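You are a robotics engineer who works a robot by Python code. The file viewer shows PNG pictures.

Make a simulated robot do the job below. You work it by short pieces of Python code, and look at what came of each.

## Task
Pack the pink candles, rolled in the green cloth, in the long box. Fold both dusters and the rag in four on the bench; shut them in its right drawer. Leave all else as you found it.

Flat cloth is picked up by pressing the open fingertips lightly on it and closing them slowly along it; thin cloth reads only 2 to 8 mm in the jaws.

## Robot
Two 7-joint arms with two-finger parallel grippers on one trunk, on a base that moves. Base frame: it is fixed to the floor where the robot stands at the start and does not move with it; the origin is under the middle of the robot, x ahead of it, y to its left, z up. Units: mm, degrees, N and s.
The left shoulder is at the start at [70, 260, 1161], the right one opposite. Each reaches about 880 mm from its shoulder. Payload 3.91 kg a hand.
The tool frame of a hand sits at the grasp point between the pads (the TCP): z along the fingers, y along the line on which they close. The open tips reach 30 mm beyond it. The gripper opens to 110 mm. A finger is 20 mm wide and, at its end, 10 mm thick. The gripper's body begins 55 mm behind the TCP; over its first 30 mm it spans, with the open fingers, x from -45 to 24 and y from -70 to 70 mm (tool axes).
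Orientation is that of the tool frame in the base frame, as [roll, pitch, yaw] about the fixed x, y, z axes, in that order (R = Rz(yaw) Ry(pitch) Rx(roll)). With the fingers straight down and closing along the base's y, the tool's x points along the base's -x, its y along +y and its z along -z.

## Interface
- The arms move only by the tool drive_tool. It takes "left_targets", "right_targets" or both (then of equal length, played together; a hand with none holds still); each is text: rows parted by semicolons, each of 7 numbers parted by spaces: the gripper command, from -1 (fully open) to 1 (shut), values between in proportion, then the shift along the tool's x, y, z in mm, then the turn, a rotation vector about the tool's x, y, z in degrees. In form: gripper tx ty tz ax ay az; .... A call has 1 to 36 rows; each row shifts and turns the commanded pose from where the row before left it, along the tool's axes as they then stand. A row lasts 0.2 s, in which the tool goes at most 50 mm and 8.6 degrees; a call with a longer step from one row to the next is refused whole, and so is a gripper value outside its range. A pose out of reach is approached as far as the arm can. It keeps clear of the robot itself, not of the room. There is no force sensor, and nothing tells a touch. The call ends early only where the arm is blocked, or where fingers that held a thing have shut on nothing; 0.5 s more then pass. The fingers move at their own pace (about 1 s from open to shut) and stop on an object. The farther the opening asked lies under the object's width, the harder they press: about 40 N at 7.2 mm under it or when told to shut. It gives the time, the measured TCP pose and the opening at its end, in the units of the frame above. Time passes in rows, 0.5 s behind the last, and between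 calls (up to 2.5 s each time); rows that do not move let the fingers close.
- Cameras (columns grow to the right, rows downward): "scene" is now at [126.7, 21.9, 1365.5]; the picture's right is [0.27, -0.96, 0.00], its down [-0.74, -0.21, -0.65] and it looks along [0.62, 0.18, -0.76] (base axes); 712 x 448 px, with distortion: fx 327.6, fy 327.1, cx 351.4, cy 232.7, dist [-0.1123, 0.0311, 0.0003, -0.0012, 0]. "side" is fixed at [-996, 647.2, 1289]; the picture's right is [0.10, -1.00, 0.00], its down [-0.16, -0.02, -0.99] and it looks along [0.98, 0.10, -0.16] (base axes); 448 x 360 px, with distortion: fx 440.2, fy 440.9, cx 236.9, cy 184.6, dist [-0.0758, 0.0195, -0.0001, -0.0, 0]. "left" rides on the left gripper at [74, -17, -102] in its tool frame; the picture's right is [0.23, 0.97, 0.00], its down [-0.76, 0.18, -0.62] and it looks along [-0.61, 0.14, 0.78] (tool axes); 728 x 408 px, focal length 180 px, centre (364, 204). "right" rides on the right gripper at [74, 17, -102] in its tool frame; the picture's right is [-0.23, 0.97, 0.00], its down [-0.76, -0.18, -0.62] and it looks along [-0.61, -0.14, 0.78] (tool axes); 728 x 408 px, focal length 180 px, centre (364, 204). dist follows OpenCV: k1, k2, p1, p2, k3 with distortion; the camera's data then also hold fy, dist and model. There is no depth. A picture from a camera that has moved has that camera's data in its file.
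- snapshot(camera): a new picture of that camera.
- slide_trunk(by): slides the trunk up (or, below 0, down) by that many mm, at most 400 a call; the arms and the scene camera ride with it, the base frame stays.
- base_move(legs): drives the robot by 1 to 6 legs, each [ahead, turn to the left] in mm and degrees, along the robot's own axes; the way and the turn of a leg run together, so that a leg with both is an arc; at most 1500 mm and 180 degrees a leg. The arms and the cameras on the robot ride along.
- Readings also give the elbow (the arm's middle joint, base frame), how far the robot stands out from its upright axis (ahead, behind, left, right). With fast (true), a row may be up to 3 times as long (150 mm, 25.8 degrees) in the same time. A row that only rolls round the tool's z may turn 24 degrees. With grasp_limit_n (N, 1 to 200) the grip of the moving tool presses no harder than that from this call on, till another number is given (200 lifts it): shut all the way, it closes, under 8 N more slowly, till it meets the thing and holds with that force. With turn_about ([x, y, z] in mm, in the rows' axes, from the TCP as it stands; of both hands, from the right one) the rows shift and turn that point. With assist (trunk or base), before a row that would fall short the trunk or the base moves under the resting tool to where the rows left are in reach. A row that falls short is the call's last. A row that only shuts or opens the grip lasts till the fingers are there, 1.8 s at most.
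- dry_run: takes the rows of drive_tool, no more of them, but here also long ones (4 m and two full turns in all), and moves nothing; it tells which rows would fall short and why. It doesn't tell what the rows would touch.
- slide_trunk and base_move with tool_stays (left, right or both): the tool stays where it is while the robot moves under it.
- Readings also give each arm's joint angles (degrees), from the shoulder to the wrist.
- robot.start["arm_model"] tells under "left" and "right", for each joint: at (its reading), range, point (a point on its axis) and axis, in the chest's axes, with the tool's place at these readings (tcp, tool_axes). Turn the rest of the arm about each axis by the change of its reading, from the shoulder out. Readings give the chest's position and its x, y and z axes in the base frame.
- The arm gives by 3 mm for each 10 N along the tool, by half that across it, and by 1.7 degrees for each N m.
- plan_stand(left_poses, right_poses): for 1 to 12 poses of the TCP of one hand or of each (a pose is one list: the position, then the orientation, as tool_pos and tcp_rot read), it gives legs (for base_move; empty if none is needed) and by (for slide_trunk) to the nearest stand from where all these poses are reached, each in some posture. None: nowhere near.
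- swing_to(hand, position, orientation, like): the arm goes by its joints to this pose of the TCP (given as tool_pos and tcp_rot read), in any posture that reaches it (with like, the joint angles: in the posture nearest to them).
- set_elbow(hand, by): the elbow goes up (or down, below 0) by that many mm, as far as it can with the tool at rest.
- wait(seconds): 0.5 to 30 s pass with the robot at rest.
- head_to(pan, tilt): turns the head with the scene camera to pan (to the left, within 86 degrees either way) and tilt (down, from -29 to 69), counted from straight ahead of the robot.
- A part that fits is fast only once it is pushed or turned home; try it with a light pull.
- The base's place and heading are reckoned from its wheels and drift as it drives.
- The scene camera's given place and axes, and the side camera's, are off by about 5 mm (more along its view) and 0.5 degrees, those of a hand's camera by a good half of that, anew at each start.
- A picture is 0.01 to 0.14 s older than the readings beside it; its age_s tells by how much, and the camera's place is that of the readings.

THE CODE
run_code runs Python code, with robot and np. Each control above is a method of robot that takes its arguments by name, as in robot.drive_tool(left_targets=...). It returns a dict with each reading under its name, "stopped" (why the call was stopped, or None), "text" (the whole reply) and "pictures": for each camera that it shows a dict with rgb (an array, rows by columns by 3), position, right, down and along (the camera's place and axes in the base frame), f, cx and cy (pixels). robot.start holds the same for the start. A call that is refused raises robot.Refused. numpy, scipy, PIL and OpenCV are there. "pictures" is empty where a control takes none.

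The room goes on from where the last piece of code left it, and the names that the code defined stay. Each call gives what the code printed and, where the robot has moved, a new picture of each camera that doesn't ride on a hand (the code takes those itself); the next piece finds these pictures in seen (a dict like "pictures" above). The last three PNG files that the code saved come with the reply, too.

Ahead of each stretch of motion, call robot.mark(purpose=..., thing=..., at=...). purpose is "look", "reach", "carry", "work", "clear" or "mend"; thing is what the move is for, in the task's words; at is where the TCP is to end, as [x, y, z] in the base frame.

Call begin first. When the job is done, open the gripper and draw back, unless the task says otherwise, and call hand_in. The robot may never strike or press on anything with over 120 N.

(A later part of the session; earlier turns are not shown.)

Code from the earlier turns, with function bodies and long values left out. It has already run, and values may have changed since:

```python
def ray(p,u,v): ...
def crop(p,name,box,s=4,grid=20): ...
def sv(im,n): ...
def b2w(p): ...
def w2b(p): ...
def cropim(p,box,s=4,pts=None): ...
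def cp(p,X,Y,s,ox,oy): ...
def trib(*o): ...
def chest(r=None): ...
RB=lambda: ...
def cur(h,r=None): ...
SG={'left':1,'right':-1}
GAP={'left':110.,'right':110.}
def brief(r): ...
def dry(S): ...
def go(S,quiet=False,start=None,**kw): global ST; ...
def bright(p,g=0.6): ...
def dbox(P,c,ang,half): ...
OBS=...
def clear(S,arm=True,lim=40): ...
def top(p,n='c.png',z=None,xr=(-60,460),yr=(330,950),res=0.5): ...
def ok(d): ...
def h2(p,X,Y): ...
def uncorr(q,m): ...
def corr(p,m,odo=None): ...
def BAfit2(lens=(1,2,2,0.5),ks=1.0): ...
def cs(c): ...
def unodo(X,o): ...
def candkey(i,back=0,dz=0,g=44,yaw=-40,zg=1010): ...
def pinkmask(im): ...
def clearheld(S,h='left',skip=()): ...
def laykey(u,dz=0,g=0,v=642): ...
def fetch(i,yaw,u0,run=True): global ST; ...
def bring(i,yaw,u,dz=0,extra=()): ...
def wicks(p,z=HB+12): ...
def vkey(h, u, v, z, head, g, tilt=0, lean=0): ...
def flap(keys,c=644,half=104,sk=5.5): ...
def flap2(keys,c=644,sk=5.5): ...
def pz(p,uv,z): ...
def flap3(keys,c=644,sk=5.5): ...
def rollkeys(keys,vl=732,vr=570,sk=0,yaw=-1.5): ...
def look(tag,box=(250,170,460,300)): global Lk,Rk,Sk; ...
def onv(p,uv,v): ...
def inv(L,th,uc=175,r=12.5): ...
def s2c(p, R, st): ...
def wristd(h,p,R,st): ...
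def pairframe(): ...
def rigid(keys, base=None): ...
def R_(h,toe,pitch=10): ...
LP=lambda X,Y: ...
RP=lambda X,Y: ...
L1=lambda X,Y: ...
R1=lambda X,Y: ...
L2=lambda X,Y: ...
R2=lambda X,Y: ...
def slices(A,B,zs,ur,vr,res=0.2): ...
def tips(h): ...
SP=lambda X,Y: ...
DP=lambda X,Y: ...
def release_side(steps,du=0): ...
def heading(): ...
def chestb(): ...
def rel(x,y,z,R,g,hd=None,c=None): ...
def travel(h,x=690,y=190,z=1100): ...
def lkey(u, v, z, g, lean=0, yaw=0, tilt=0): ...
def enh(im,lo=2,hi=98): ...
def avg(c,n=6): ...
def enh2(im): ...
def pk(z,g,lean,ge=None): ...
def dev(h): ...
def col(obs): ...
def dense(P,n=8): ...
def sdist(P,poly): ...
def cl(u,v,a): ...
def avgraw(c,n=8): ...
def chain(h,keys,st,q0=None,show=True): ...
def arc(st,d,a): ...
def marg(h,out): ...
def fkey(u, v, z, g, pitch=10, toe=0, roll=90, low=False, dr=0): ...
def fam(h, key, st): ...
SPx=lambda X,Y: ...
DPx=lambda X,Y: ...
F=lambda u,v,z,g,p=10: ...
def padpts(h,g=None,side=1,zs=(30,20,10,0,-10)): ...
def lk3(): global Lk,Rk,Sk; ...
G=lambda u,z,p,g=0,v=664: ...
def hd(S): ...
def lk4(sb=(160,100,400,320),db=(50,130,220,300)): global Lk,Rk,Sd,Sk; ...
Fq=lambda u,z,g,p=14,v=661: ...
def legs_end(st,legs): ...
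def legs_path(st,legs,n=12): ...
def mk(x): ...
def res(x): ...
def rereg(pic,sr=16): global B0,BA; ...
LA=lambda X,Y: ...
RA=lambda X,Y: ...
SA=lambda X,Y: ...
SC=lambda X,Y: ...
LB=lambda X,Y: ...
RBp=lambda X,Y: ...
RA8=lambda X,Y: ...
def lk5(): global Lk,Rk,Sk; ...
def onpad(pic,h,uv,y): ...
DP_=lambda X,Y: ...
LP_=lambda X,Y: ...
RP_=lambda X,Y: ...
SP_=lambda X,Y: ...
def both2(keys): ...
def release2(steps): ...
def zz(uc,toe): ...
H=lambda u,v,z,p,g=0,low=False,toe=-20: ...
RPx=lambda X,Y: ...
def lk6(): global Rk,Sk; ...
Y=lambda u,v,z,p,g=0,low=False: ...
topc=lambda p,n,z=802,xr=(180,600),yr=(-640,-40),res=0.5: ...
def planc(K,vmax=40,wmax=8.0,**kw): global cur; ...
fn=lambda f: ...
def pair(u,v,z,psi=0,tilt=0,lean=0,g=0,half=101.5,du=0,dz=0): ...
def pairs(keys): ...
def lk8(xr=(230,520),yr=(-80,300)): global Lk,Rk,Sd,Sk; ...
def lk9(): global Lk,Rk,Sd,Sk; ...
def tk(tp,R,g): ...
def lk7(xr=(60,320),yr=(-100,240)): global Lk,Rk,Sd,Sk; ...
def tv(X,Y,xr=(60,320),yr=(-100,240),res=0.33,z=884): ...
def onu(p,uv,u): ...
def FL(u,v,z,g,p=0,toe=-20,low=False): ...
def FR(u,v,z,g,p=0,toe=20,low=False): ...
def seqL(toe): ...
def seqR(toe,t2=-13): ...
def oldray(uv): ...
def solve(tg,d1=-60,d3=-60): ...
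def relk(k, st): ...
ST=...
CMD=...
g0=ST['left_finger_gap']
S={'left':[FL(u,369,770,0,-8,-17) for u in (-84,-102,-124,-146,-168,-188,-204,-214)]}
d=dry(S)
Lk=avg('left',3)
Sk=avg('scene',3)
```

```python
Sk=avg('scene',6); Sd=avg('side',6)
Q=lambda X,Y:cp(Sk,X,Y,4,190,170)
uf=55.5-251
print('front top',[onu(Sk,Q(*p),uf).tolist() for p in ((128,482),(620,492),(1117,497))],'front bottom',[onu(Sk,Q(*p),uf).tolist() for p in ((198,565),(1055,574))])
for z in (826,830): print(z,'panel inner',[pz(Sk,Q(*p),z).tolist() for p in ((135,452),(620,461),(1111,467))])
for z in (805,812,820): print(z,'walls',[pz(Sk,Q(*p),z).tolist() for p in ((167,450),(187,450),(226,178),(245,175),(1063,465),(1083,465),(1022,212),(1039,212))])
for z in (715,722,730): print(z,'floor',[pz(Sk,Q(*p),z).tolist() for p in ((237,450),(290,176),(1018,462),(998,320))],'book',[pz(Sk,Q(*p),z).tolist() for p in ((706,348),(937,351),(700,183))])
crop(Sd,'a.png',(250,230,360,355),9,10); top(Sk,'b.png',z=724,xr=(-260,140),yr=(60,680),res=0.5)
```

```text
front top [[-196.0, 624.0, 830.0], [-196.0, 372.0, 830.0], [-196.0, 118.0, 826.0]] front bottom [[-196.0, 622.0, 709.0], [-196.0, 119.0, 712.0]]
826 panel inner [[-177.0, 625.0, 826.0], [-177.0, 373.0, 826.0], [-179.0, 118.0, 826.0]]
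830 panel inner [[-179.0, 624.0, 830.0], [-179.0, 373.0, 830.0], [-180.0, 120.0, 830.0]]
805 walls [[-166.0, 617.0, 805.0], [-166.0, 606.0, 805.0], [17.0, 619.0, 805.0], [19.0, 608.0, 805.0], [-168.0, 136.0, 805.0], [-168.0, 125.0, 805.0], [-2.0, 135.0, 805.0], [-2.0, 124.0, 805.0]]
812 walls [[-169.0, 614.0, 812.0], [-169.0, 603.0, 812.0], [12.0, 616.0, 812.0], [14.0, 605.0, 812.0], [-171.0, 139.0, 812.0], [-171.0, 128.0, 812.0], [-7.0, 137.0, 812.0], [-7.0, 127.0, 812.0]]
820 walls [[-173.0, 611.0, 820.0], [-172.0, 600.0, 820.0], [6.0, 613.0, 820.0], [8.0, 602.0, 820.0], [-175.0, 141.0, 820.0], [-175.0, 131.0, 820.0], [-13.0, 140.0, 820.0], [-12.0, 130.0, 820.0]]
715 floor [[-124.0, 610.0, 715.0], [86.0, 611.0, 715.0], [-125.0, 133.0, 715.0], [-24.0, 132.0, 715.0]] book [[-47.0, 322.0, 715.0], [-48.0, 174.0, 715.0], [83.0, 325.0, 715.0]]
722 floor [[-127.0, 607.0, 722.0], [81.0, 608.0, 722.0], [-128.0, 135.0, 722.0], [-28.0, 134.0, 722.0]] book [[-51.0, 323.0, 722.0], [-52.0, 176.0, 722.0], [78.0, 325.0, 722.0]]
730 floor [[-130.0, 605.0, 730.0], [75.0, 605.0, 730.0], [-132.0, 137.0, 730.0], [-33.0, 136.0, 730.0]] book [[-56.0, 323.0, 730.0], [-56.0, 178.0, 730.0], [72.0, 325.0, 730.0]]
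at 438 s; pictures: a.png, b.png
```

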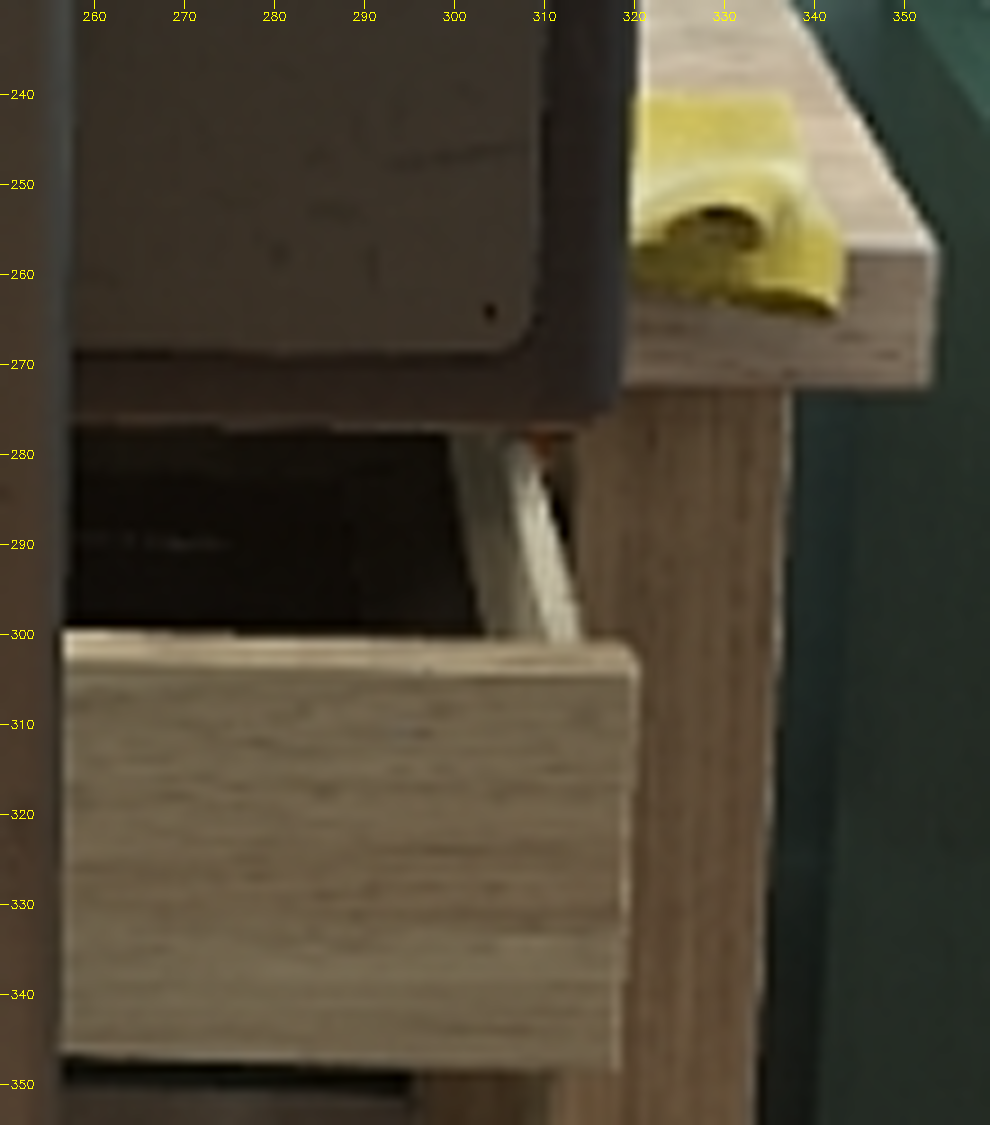

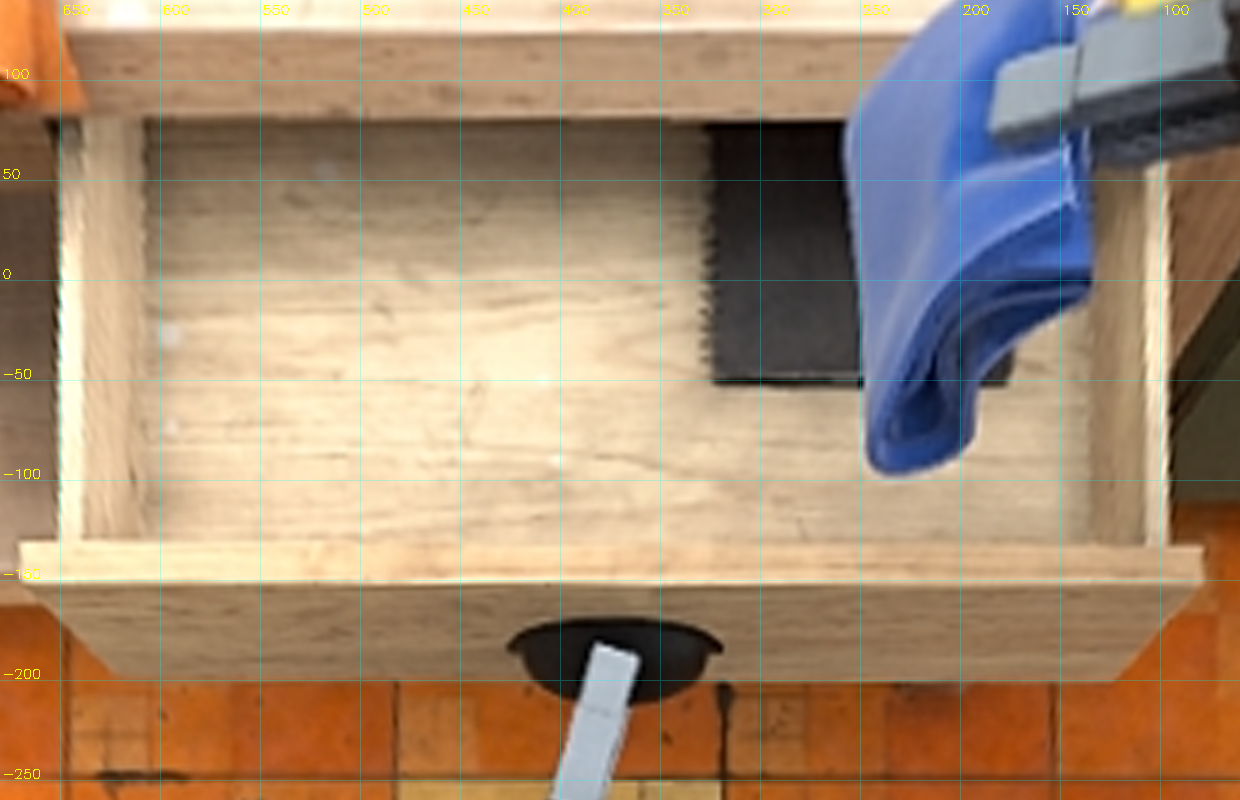

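```python
def pull(us):
    S={'left':[FL(u,369.5,770.5,0,-8,-17) for u in us]}
    d=dry(S)
    if ok(d['text']):
        go(S,start=CMD,quiet=True); CMD['left']=S['left'][-1][:2]; dev('left'); print(ST['stopped'],ST['left_joint angles'])
    return (cur('left')[0]-CMD['left'][0])[0]
lag=pull((-222,-236,-250,-264,-277,-288))
Lk=avg('left',3); Sk=avg('scene',3)
sv(cropim(bright(Lk,.5),(290,70,440,240),6),'a.png'); crop(bright(Sk,.8),'b.png',(190,170,520,390),4,20)
```

```text
6 rows: every row is in reach
left dpos [7.9 0.7 0.3] drot(bench axes) [-0.1 -0.9  0.4] tip [-280.1  370.4  771.2] gap 32.8
None [-11.0, 9.7, -81.4, 80.9, 69.7, 25.3, -77.1]
at 440 s; pictures: scene, side, a.png, b.png
```

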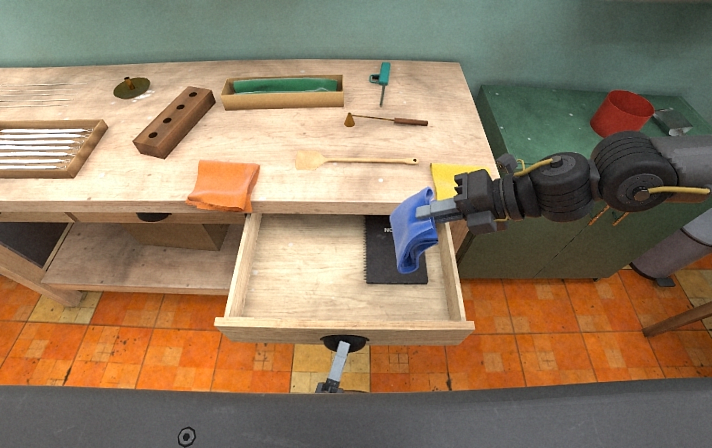

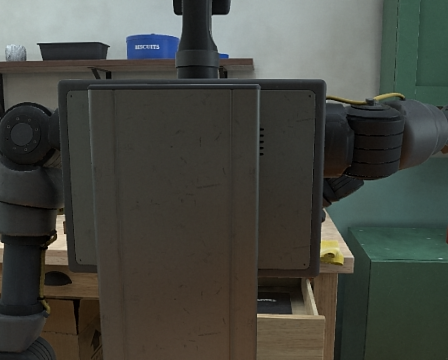

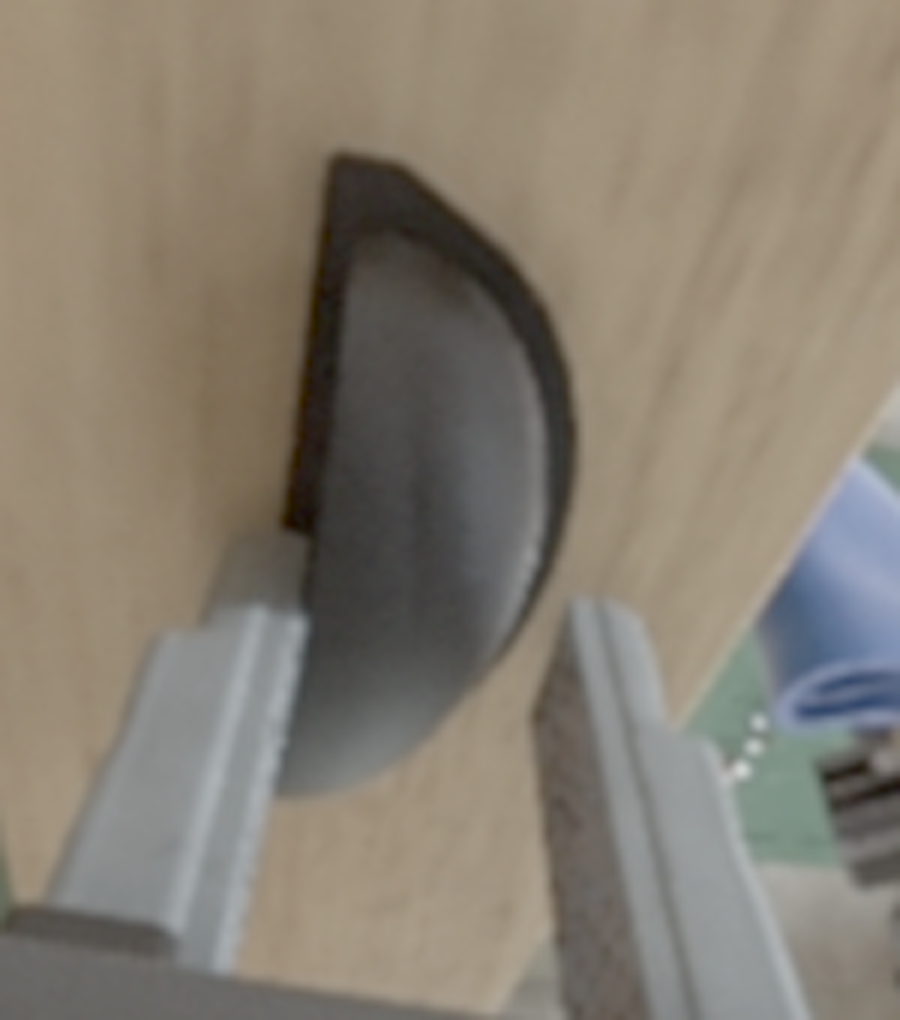

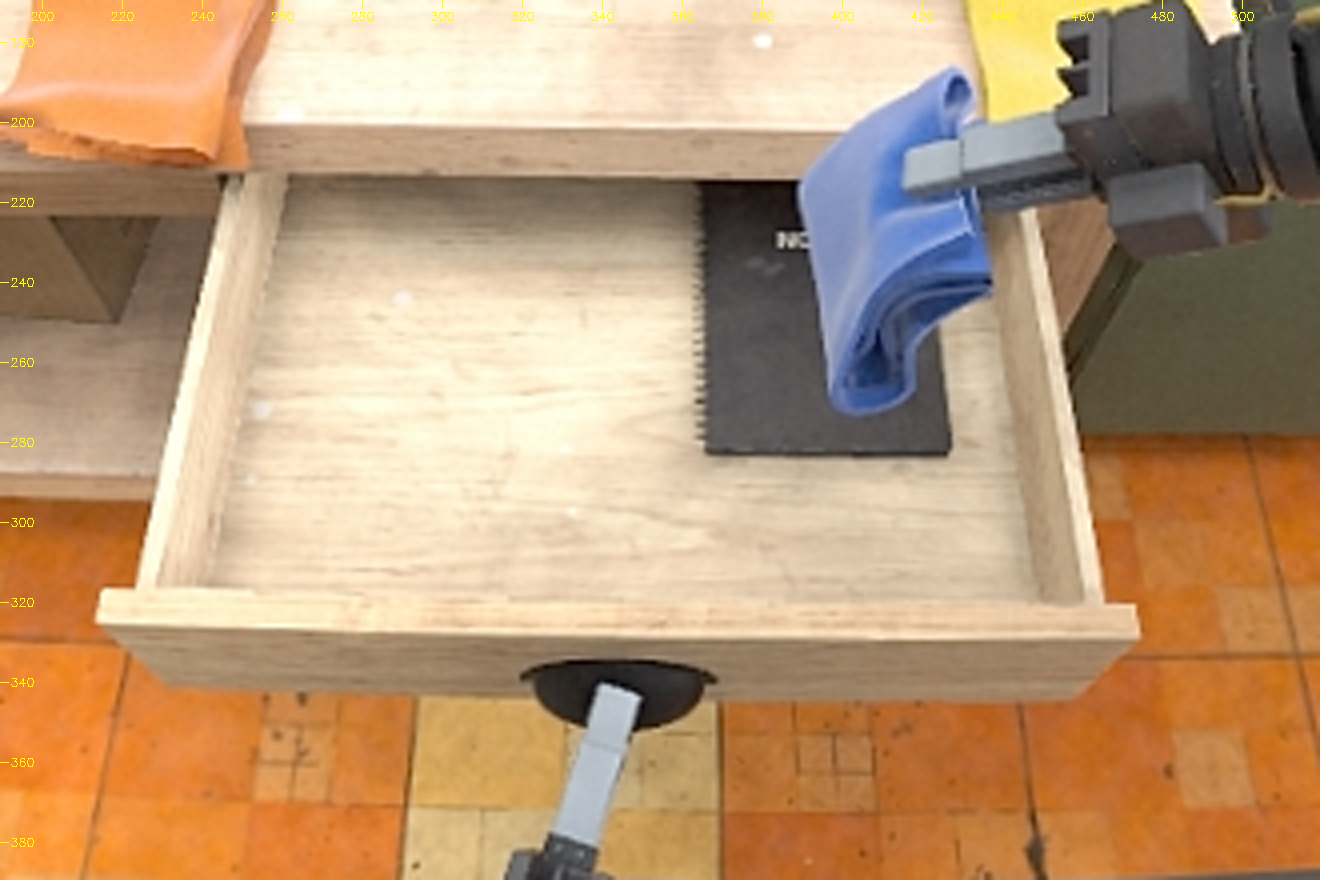

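```python
lag=pull((-296,-304,-310))
if lag<11: lag=pull((-318,-326,-332))
Sk=avg('scene',4); crop(bright(Sk,.8),'b.png',(190,170,520,390),4,20)
```

```text
3 rows: left hand would fall short: row 2 (row 2: the arm would meet the robot's body; short by 4.0 mm and 0.0 degrees; the last pose is in reach with the trunk moved by 50.0 mm; with assist the robot looks for a place from which the rows are in reach)
3 rows: left hand would fall short: row 1, 2, 3 (row 1: the arm would meet the robot's body; short by 18.0 mm and 0.0 degrees; no clear posture reaches the last pose from here; it does with the base -100.0 mm ahead and 0.0 to the left; it does with the tool turned by [-1.0, -10.0, -11.0] degrees about the base axes; with assist the robot looks for a place from which the rows are in reach)
at 440 s; pictures: scene, side, b.png
```

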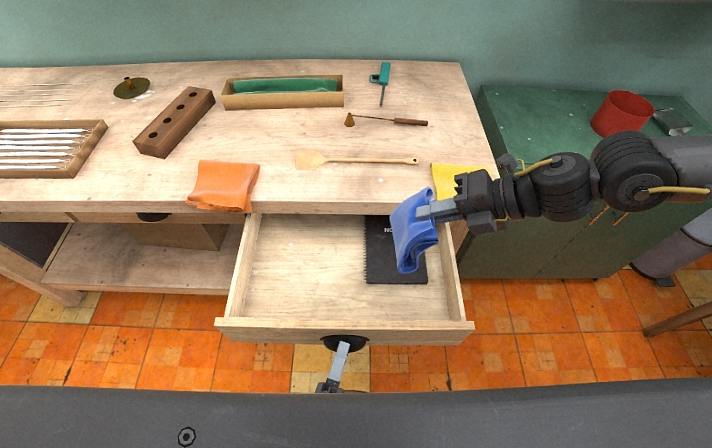

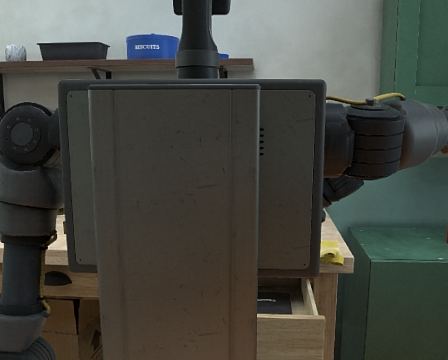

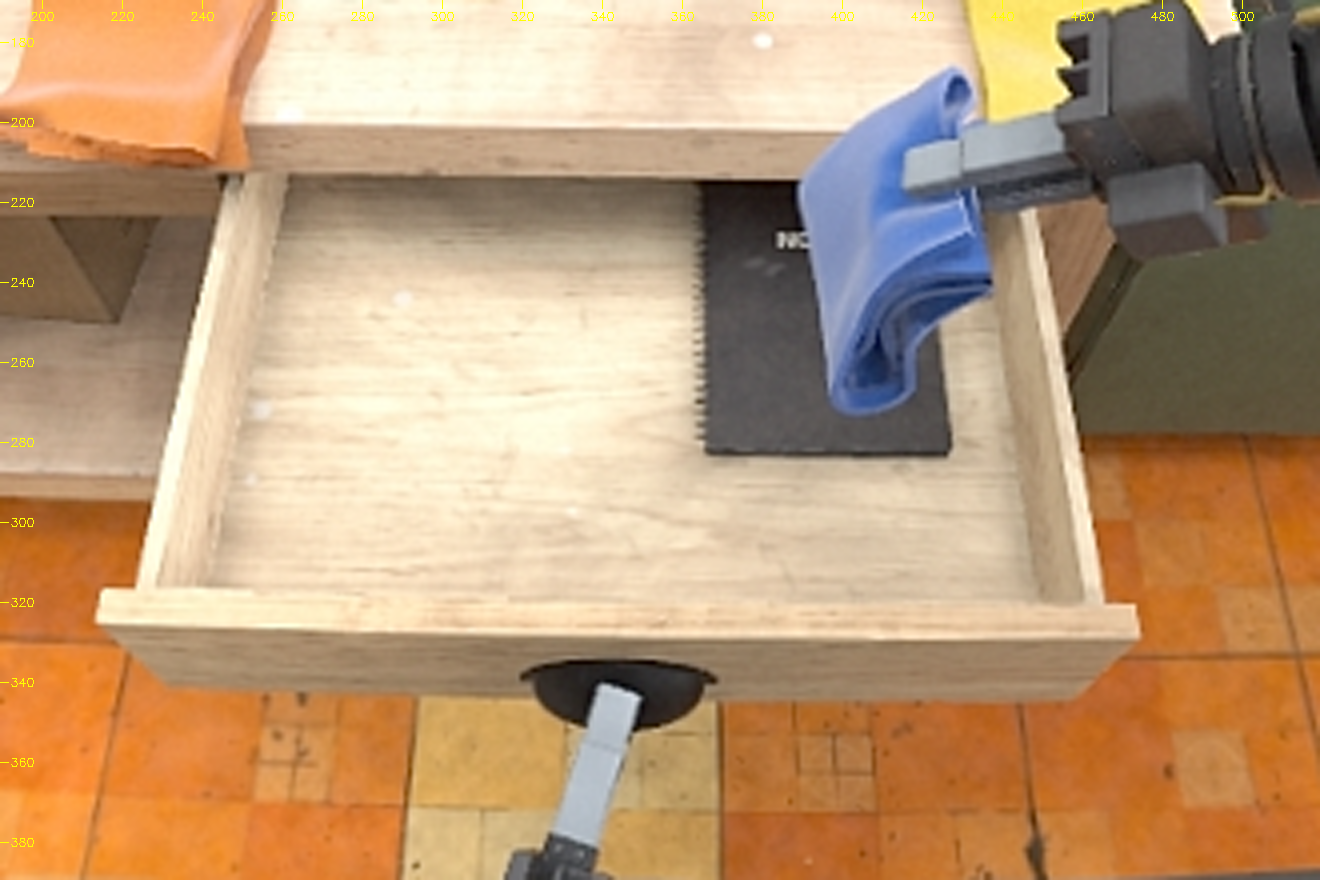

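```python
def reltip(): 
    c,A=chest(); return A.T@(np.array(ST['left_tool_pos'])-c)
r0=reltip(); print(r0)
ST=robot.base_move(legs=[[-23,0]]); print(ST['stopped'],chestb(),heading(),tips('left'),reltip()-r0,ST['left_finger_gap'])
if not ST['stopped'] and (reltip()-r0)[0]<3 and ST['left_finger_gap']>30:
    ST=robot.base_move(legs=[[-23,0]]); print(ST['stopped'],chestb(),heading(),tips('left'),reltip()-r0,ST['left_finger_gap'])
Sk=avg('scene',5); rereg(Sk,8); crop(bright(Sk,.8),'b.png',(190,150,520,390),4,20); brief(ST)
```

```text
[ 267.1   13.7 -473. ]
None [-598.2  359.3 1240.2] 1.2808813415165639 [-308.9  370.3  771.2] [-5.8  0.1 -0.2] 32.8
None [-621.5  358.9 1240.2] 1.2461973542524587 [-329.9  370.3  771.2] [-3.6  0.6 -0.4] 32.8
scene 205 [-0.2 -0.5] [0.6 0.9]
fit [-0.5 -0.4 -0. ] 0.54
scene 206 [ 0.1 -0. ] [0.6 0.9]
[192.1 432.2   0. ] 2.5406834307779835 [-621.2  359.  1240.2] 1.2722480414309099
left [-357.9  379.1  766.8] z [ 95. -29.  15.] x [28. 96.  4.] gap 32.8 q [-11.  10. -82.  81.  70.  26. -77.] elb [-628.  653.  869.]
right [-174.9  220.3 1014. ] z [ 20.  77. -60.] x [ 98. -15.  14.] gap 8.6 q [ 100.   55. -122.  130.  -14.   -4.  -20.] elb [-301. -189. 1266.]
t 442.5 stopped None chest [-621.2  359.  1240.2]
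at 443 s; pictures: scene, side, b.png
```

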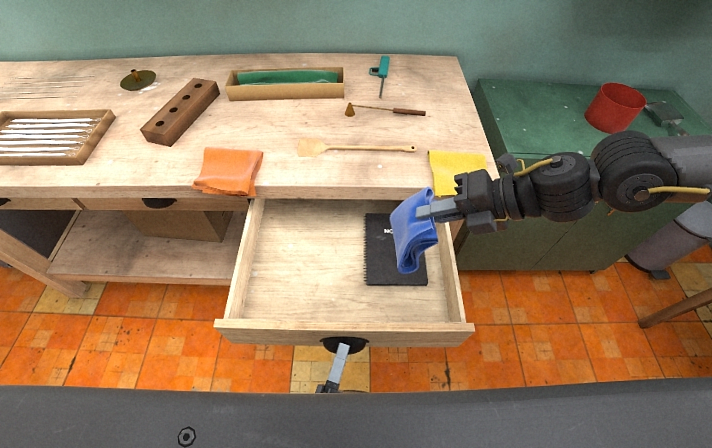

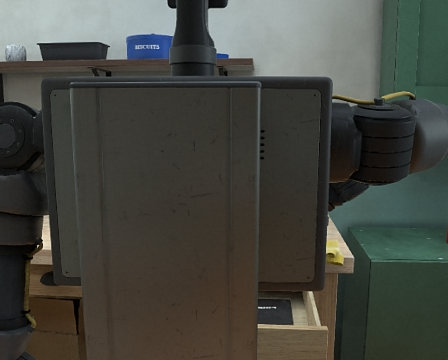

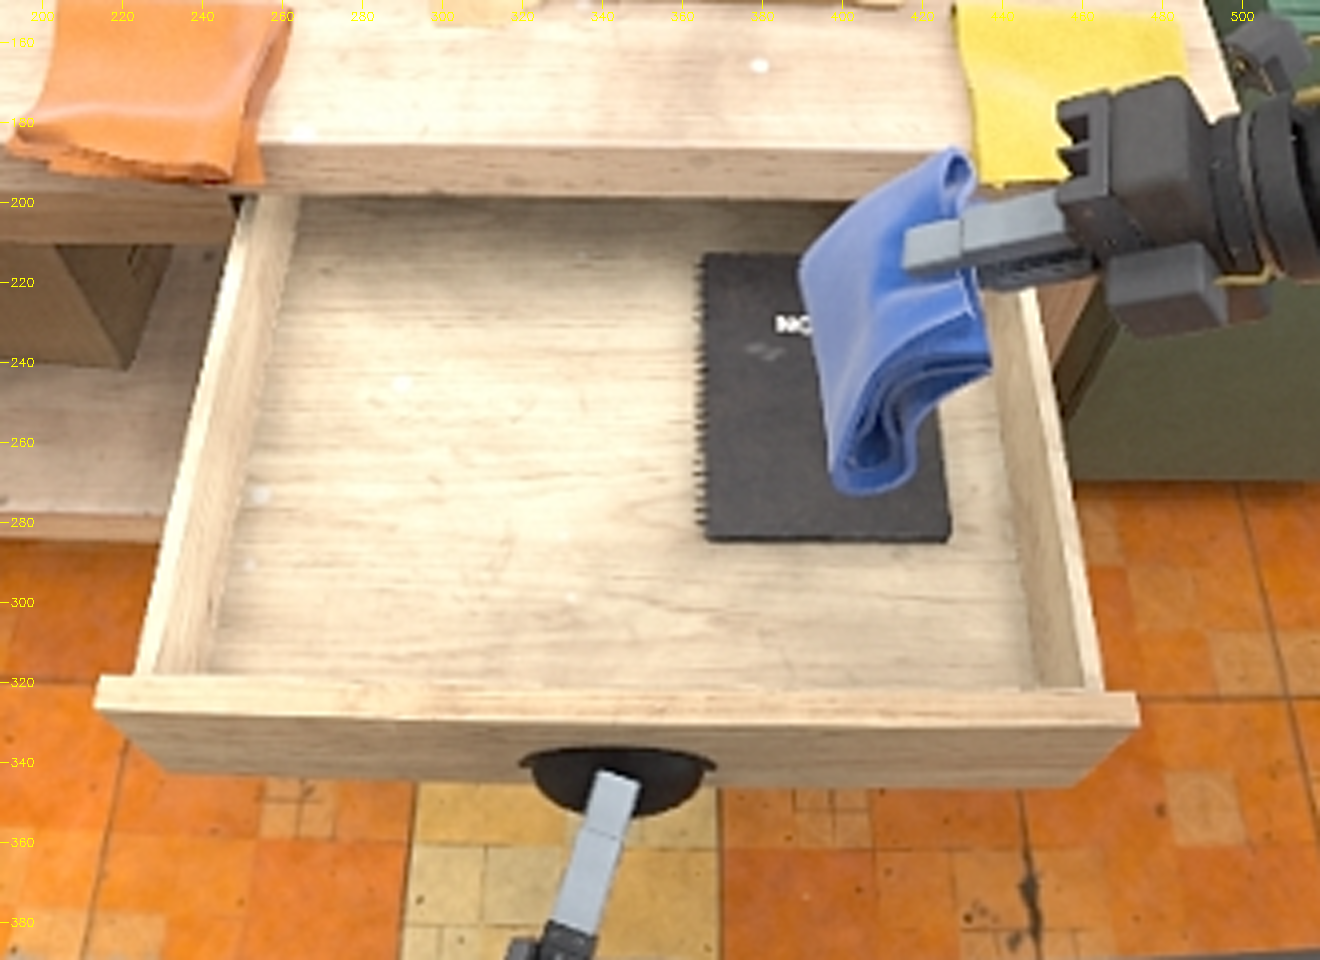

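```python
Q=lambda X,Y:cp(Sk,X,Y,4,190,150)
print([pz(Sk,Q(*p),829).tolist() for p in ((100,676),(620,686),(1135,693),(96,708),(1139,725))],[pz(Sk,Q(*p),724).tolist() for p in ((705,541),(950,542),(702,254))],[pz(Sk,Q(*p),722).tolist() for p in ((208,674),(1035,688),(298,200))])
UF=-319
bx=lambda u0,u1,v0,v1,z0,z1:(lambda P:dbox(P,np.array([(u0+u1)/2,(v0+v1)/2,(z0+z1)/2]),0,np.array([(u1-u0)/2,(v1-v0)/2,(z1-z0)/2])))
OBS['panel']=bx(UF,UF+18,119,624,710,829); OBS['wallL']=bx(UF+18,100,607,618,712,805); OBS['wallR']=bx(UF+18,100,124,135,712,805)
OBS['floor']=bx(UF+18,100,124,618,710,722); OBS['book']=bx(-176,36,175,326,722,733); OBS['cup']=bx(UF-28,UF,326,417,751,786)
CMD={h:cur(h) for h in SG}; GAP['left']=33; GAP['right']=0
KL=[FL(-333,376,770,50,-8,-19),FL(-340,420,770,52,-5,-27),FL(-346,520,785,50,0,-33),FL(-345,640,830,48,6,-28),FL(-290,690,890,46,12,-20),FL(-170,675,910,44,14,-15),FL(-70,660,895,44,12,-15)]
S=planc({'left':KL},34,7); d=dry(S); clear(S,lim=60)
for k in S['left']: print((k[0]+30*k[1][:,2]).round(),end=' ')
```

```text
[[-302.0, 625.0, 829.0], [-300.0, 371.0, 829.0], [-303.0, 120.0, 829.0], [-318.0, 623.0, 829.0], [-319.0, 121.0, 829.0]] [[-175.0, 324.0, 724.0], [-175.0, 176.0, 724.0], [40.0, 324.0, 724.0]] [[-263.0, 608.0, 722.0], [-265.0, 137.0, 722.0], [85.0, 611.0, 722.0]]
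20 rows: every row is in reach
left {'panel': (7.1, 0), 'wallL': (40.9, 7), 'floor': (28.5, 0), 'cup': (5.6, 0)} ikerr 0.0 qmin [-11.  14. -87.  85.  37. -24. -78.] qmax [ 23.  72. -72. 133.  68.  24. -41.]
[-334.  380.  770.] [-339.  410.  770.] [-342.  441.  771.] [-344.  472.  775.] [-345.  503.  781.] [-346.  535.  788.] [-346.  567.  797.] [-345.  598.  808.] [-345.  627.  822.] [-341.  653.  841.] [-326.  672.  862.] [-305.  686.  882.] [-275.  690.  895.] [-243.  686.  903.] [-211.  681.  908.] [-180.  676.  910.] [-147.  672.  909.] [-115.  667.  906.] [-84. 662. 899.] [-70. 660. 895.]
at 443 s; pictures: scene, side
```

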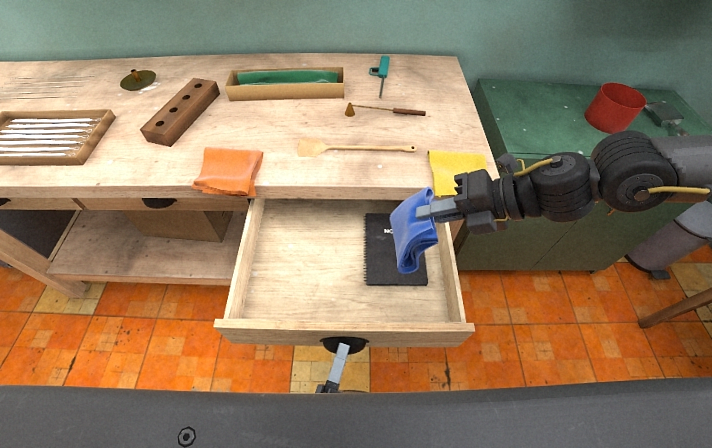

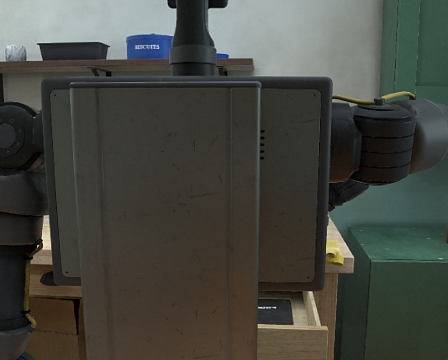

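```python
Rk=avg('right',3); Sk=avg('scene',4)
sv(cropim(Rk,(200,0,560,260),4),'a.png'); crop(Sk,'b.png',(370,175,460,285),10,10)
def YD(u,v,z,p,g=0,low=False,dr=96,toe=-13): return fkey(u,v,z,g,p,toe,90,low,dr)
KR=[YD(-190,340,985,40,dr=93),YD(-212,480,945,42),YD(-218,528,880,43),YD(-219,533,835,43),YD(-219,532,815,43),YD(-217,512,785,41),YD(-215,490,758,39),YD(-215,484,746,38)]
S2=planc({'right':KR},26,6); d=dry(S2); clear(S2,lim=60); print(tips('right'))
```

```text
20 rows: every row is in reach
right {'panel': (15.3, 19), 'floor': (14.7, 19), 'book': (53.5, 19), 'cup': (43.5, 19)} ikerr 0.0 qmin [  66.    3. -129.   94.  -16.  -30.  -30.] qmax [ 100.   53. -117.  132.    9.   -7.   -2.]
[-168.7  243.5  995.9]
at 443 s; pictures: scene, side, a.png, b.png
```

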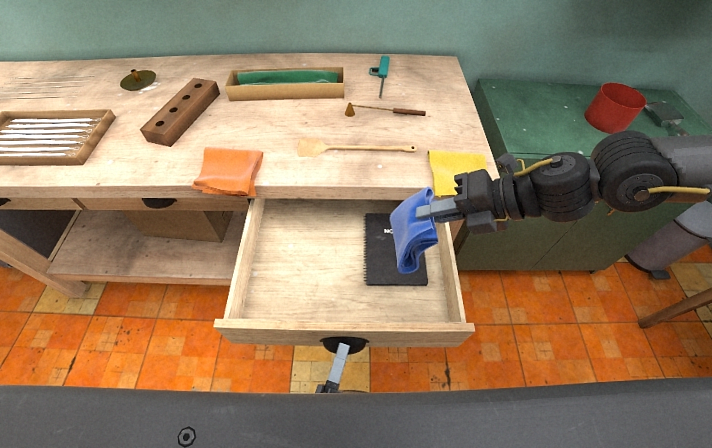

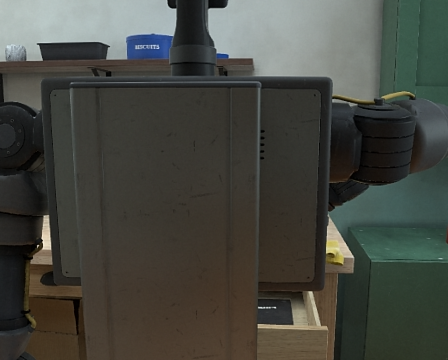

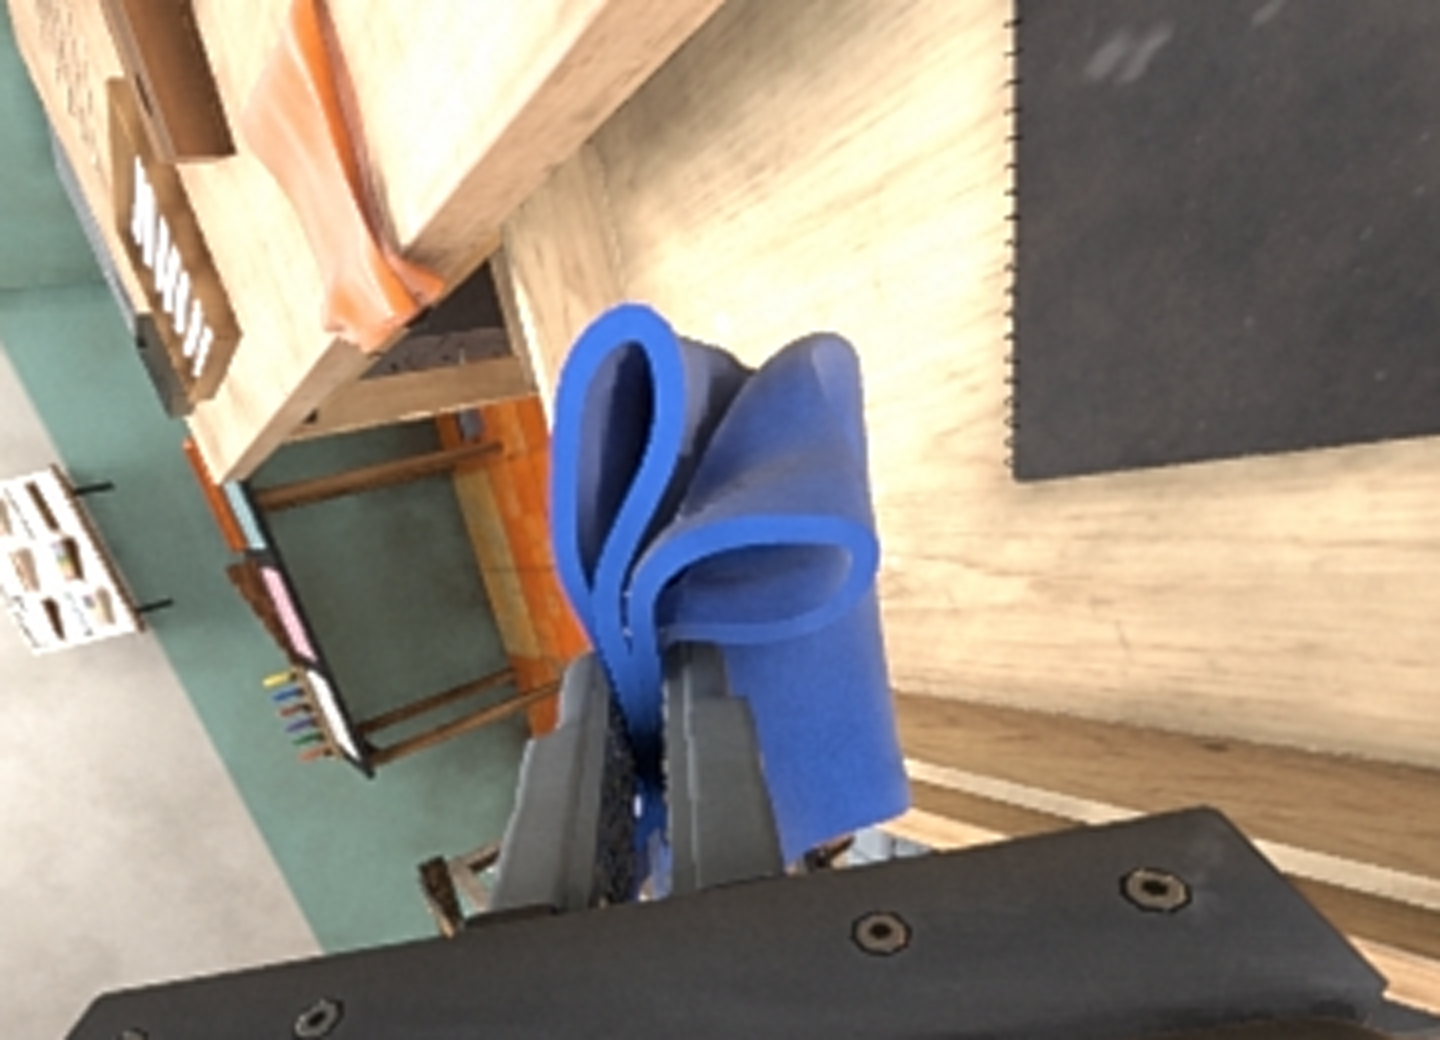

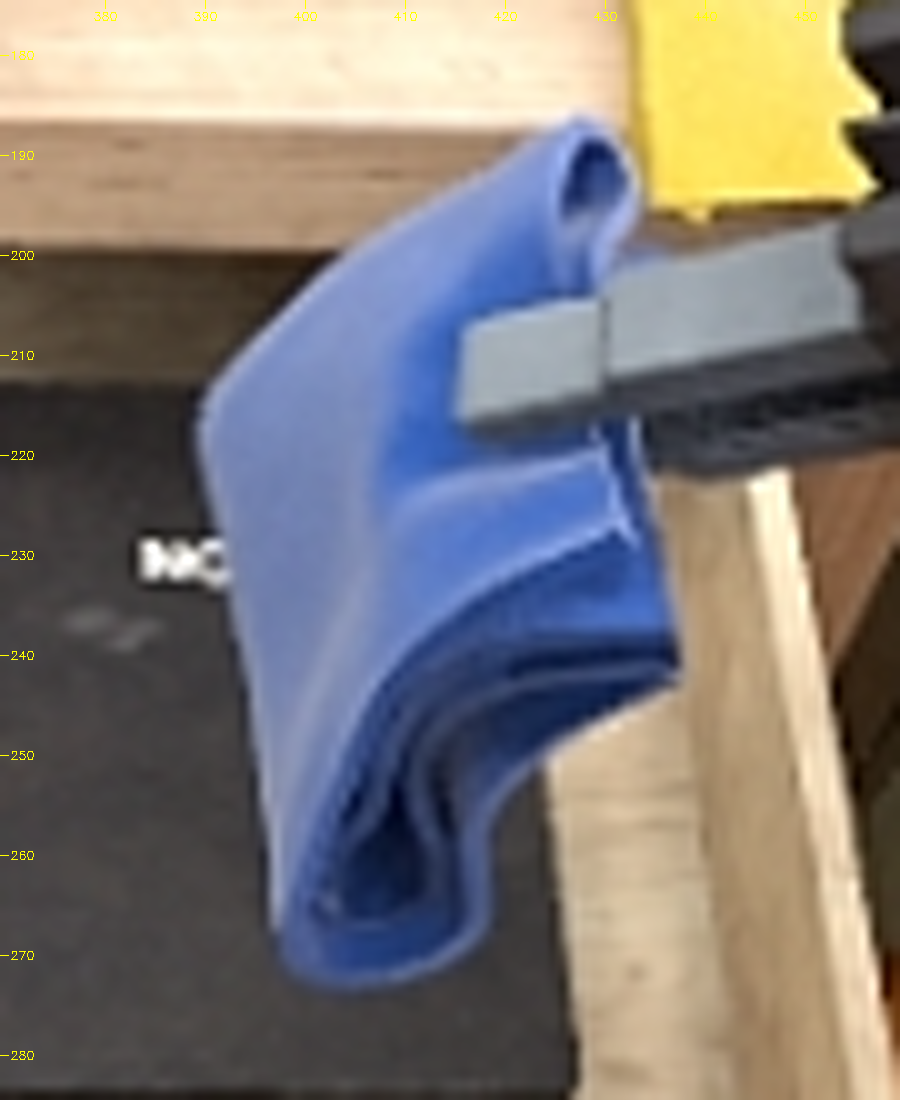

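```python
print(trib((Sk,417,268.5),(Rk,*cp(Rk,908,812,4,200,0))))
for uv in ((389.5,216),(398,270),(405,273)):
    o,w=ray(Sk,*uv); o=w2b(o); w=RB().T@w; print(uv,[(o+w*(z-o[2])/w[2]).round().tolist() for z in (895,910,925,940)])
for uv in (cp(Rk,850,345,4,200,0),cp(Rk,875,545,4,200,0),cp(Rk,635,305,4,200,0)):
    o,w=ray(Rk,*uv); o=w2b(o); w=RB().T@w; print(uv,[(o+w*(z-o[2])/w[2]).round().tolist() for z in (895,910,925,975,990,1005)])
print(w2b(Sk['position']),w2b(Rk['position']))
```

```text
(array([-233.1,  241.2,  922.1]), [0.1, 0.1])
(389.5, 216) [[-97.0, 281.0, 895.0], [-108.0, 283.0, 910.0], [-119.0, 285.0, 925.0], [-130.0, 287.0, 940.0]]
(398, 270) [[-223.0, 271.0, 895.0], [-230.0, 274.0, 910.0], [-238.0, 276.0, 925.0], [-246.0, 278.0, 940.0]]
(405, 273) [[-229.0, 259.0, 895.0], [-236.0, 261.0, 910.0], [-244.0, 264.0, 925.0], [-251.0, 267.0, 940.0]]
[412.   85.8] [[-113.0, 271.0, 895.0], [-114.0, 258.0, 910.0], [-116.0, 246.0, 925.0], [-120.0, 202.0, 975.0], [-121.0, 189.0, 990.0], [-122.0, 177.0, 1005.0]]
[418.2 135.8] [[-164.0, 268.0, 895.0], [-161.0, 256.0, 910.0], [-158.0, 243.0, 925.0], [-148.0, 201.0, 975.0], [-145.0, 188.0, 990.0], [-141.0, 175.0, 1005.0]]
[358.2  75.8] [[-81.0, 363.0, 895.0], [-85.0, 342.0, 910.0], [-89.0, 321.0, 925.0], [-102.0, 252.0, 975.0], [-106.0, 232.0, 990.0], [-110.0, 211.0, 1005.0]]
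[-504.3  358.2 1443. ] [-127.7  119.5 1071.1]
at 443 s; pictures: none, as the robot has not moved
```

```python
KR=[YD(-188,330,985,38,dr=92),YD(-208,470,950,37,dr=95),YD(-215,540,890,36),YD(-216,551,840,34),YD(-216,547,813,34),YD(-216,524,788,35)]
SR=planc({'right':KR},24,6)['right']; SL=S['left']
pl,Rl=CMD['left']; pre=[(pl,Rl,46),(pl,Rl,50)]
n=max(len(SR),len(SL)+2); SL=pre+SL; SL=SL+[SL[-1]]*(n-len(SL)); SR=[(*CMD['right'],0)]*(n-len(SR))+SR
S3={'left':SL,'right':SR}; d=dry(S3); clear(S3,lim=40); hd(S3)
def lkD(xr=(-340,60),yr=(100,660),z=730,res=0.45):
    global Rk,Sk,Lk
    Rk=avg('right',2); Sk=avg('scene',3); Lk=avg('left',2)
    sv(cropim(Rk,(130,0,600,260),3),'a.png'); top(Sk,'b.png',z=z,xr=xr,yr=yr,res=res); sv(cropim(Lk,(130,0,600,260),3),'c.png')
if ok(d['text']):
    robot.mark(purpose='clear',thing="the right drawer's pull",at=b2w(SL[-1][0]).tolist())
    go({h:S3[h][:2] for h in S3},quiet=True,grasp_limit_n=200)
    print(ST['left_finger_gap'],ST['right_finger_gap'])
    if ST['left_finger_gap']>44:
        robot.mark(purpose='carry',thing='blue rag (folded)',at=b2w([-217,460,765]).tolist())
        go({h:S3[h][2:] for h in S3}); CMD={h:S3[h][-1][:2] for h in S3}; lkD()
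```

```text
22 rows: every row is in reach
left {'panel': (2.3, 1), 'floor': (25.3, 1), 'cup': (2.1, 0)} ikerr 0.0 qmin [-11.  10. -87.  81.  37. -24. -78.] qmax [ 23.  72. -72. 133.  70.  26. -41.]
right {'panel': (24.2, 21)} ikerr 0.0 qmin [  67.    5. -124.   96.  -14.  -29.  -28.] qmax [ 100.   55. -116.  132.    6.   -4.   -9.]
hand-hand [272, 271, 270, 271, 271, 268, 266, 263, 259, 254, 246, 234, 213, 190, 162, 138, 122, 115, 101, 103, 118, 127]
49.7 8.6
left [-98.  667.8 901.2] z [ 95. -26. -20.] x [25. 97. -5.] gap 43.8 q [ 22.  58. -70. 115.  37. -24. -41.] elb [-468.  926. 1034.]
right [-221.1  500.3  804.5] z [ 14.  82. -56.] x [99. -9. 13.] gap 8.6 q [  66.    8. -123.   97.    6.  -22.  -28.] elb [-206.   83. 1072.]
t 447.9 stopped None chest [-620.9  359.3 1240.1]
at 448 s; pictures: scene, side, a.png, b.png, c.png
```

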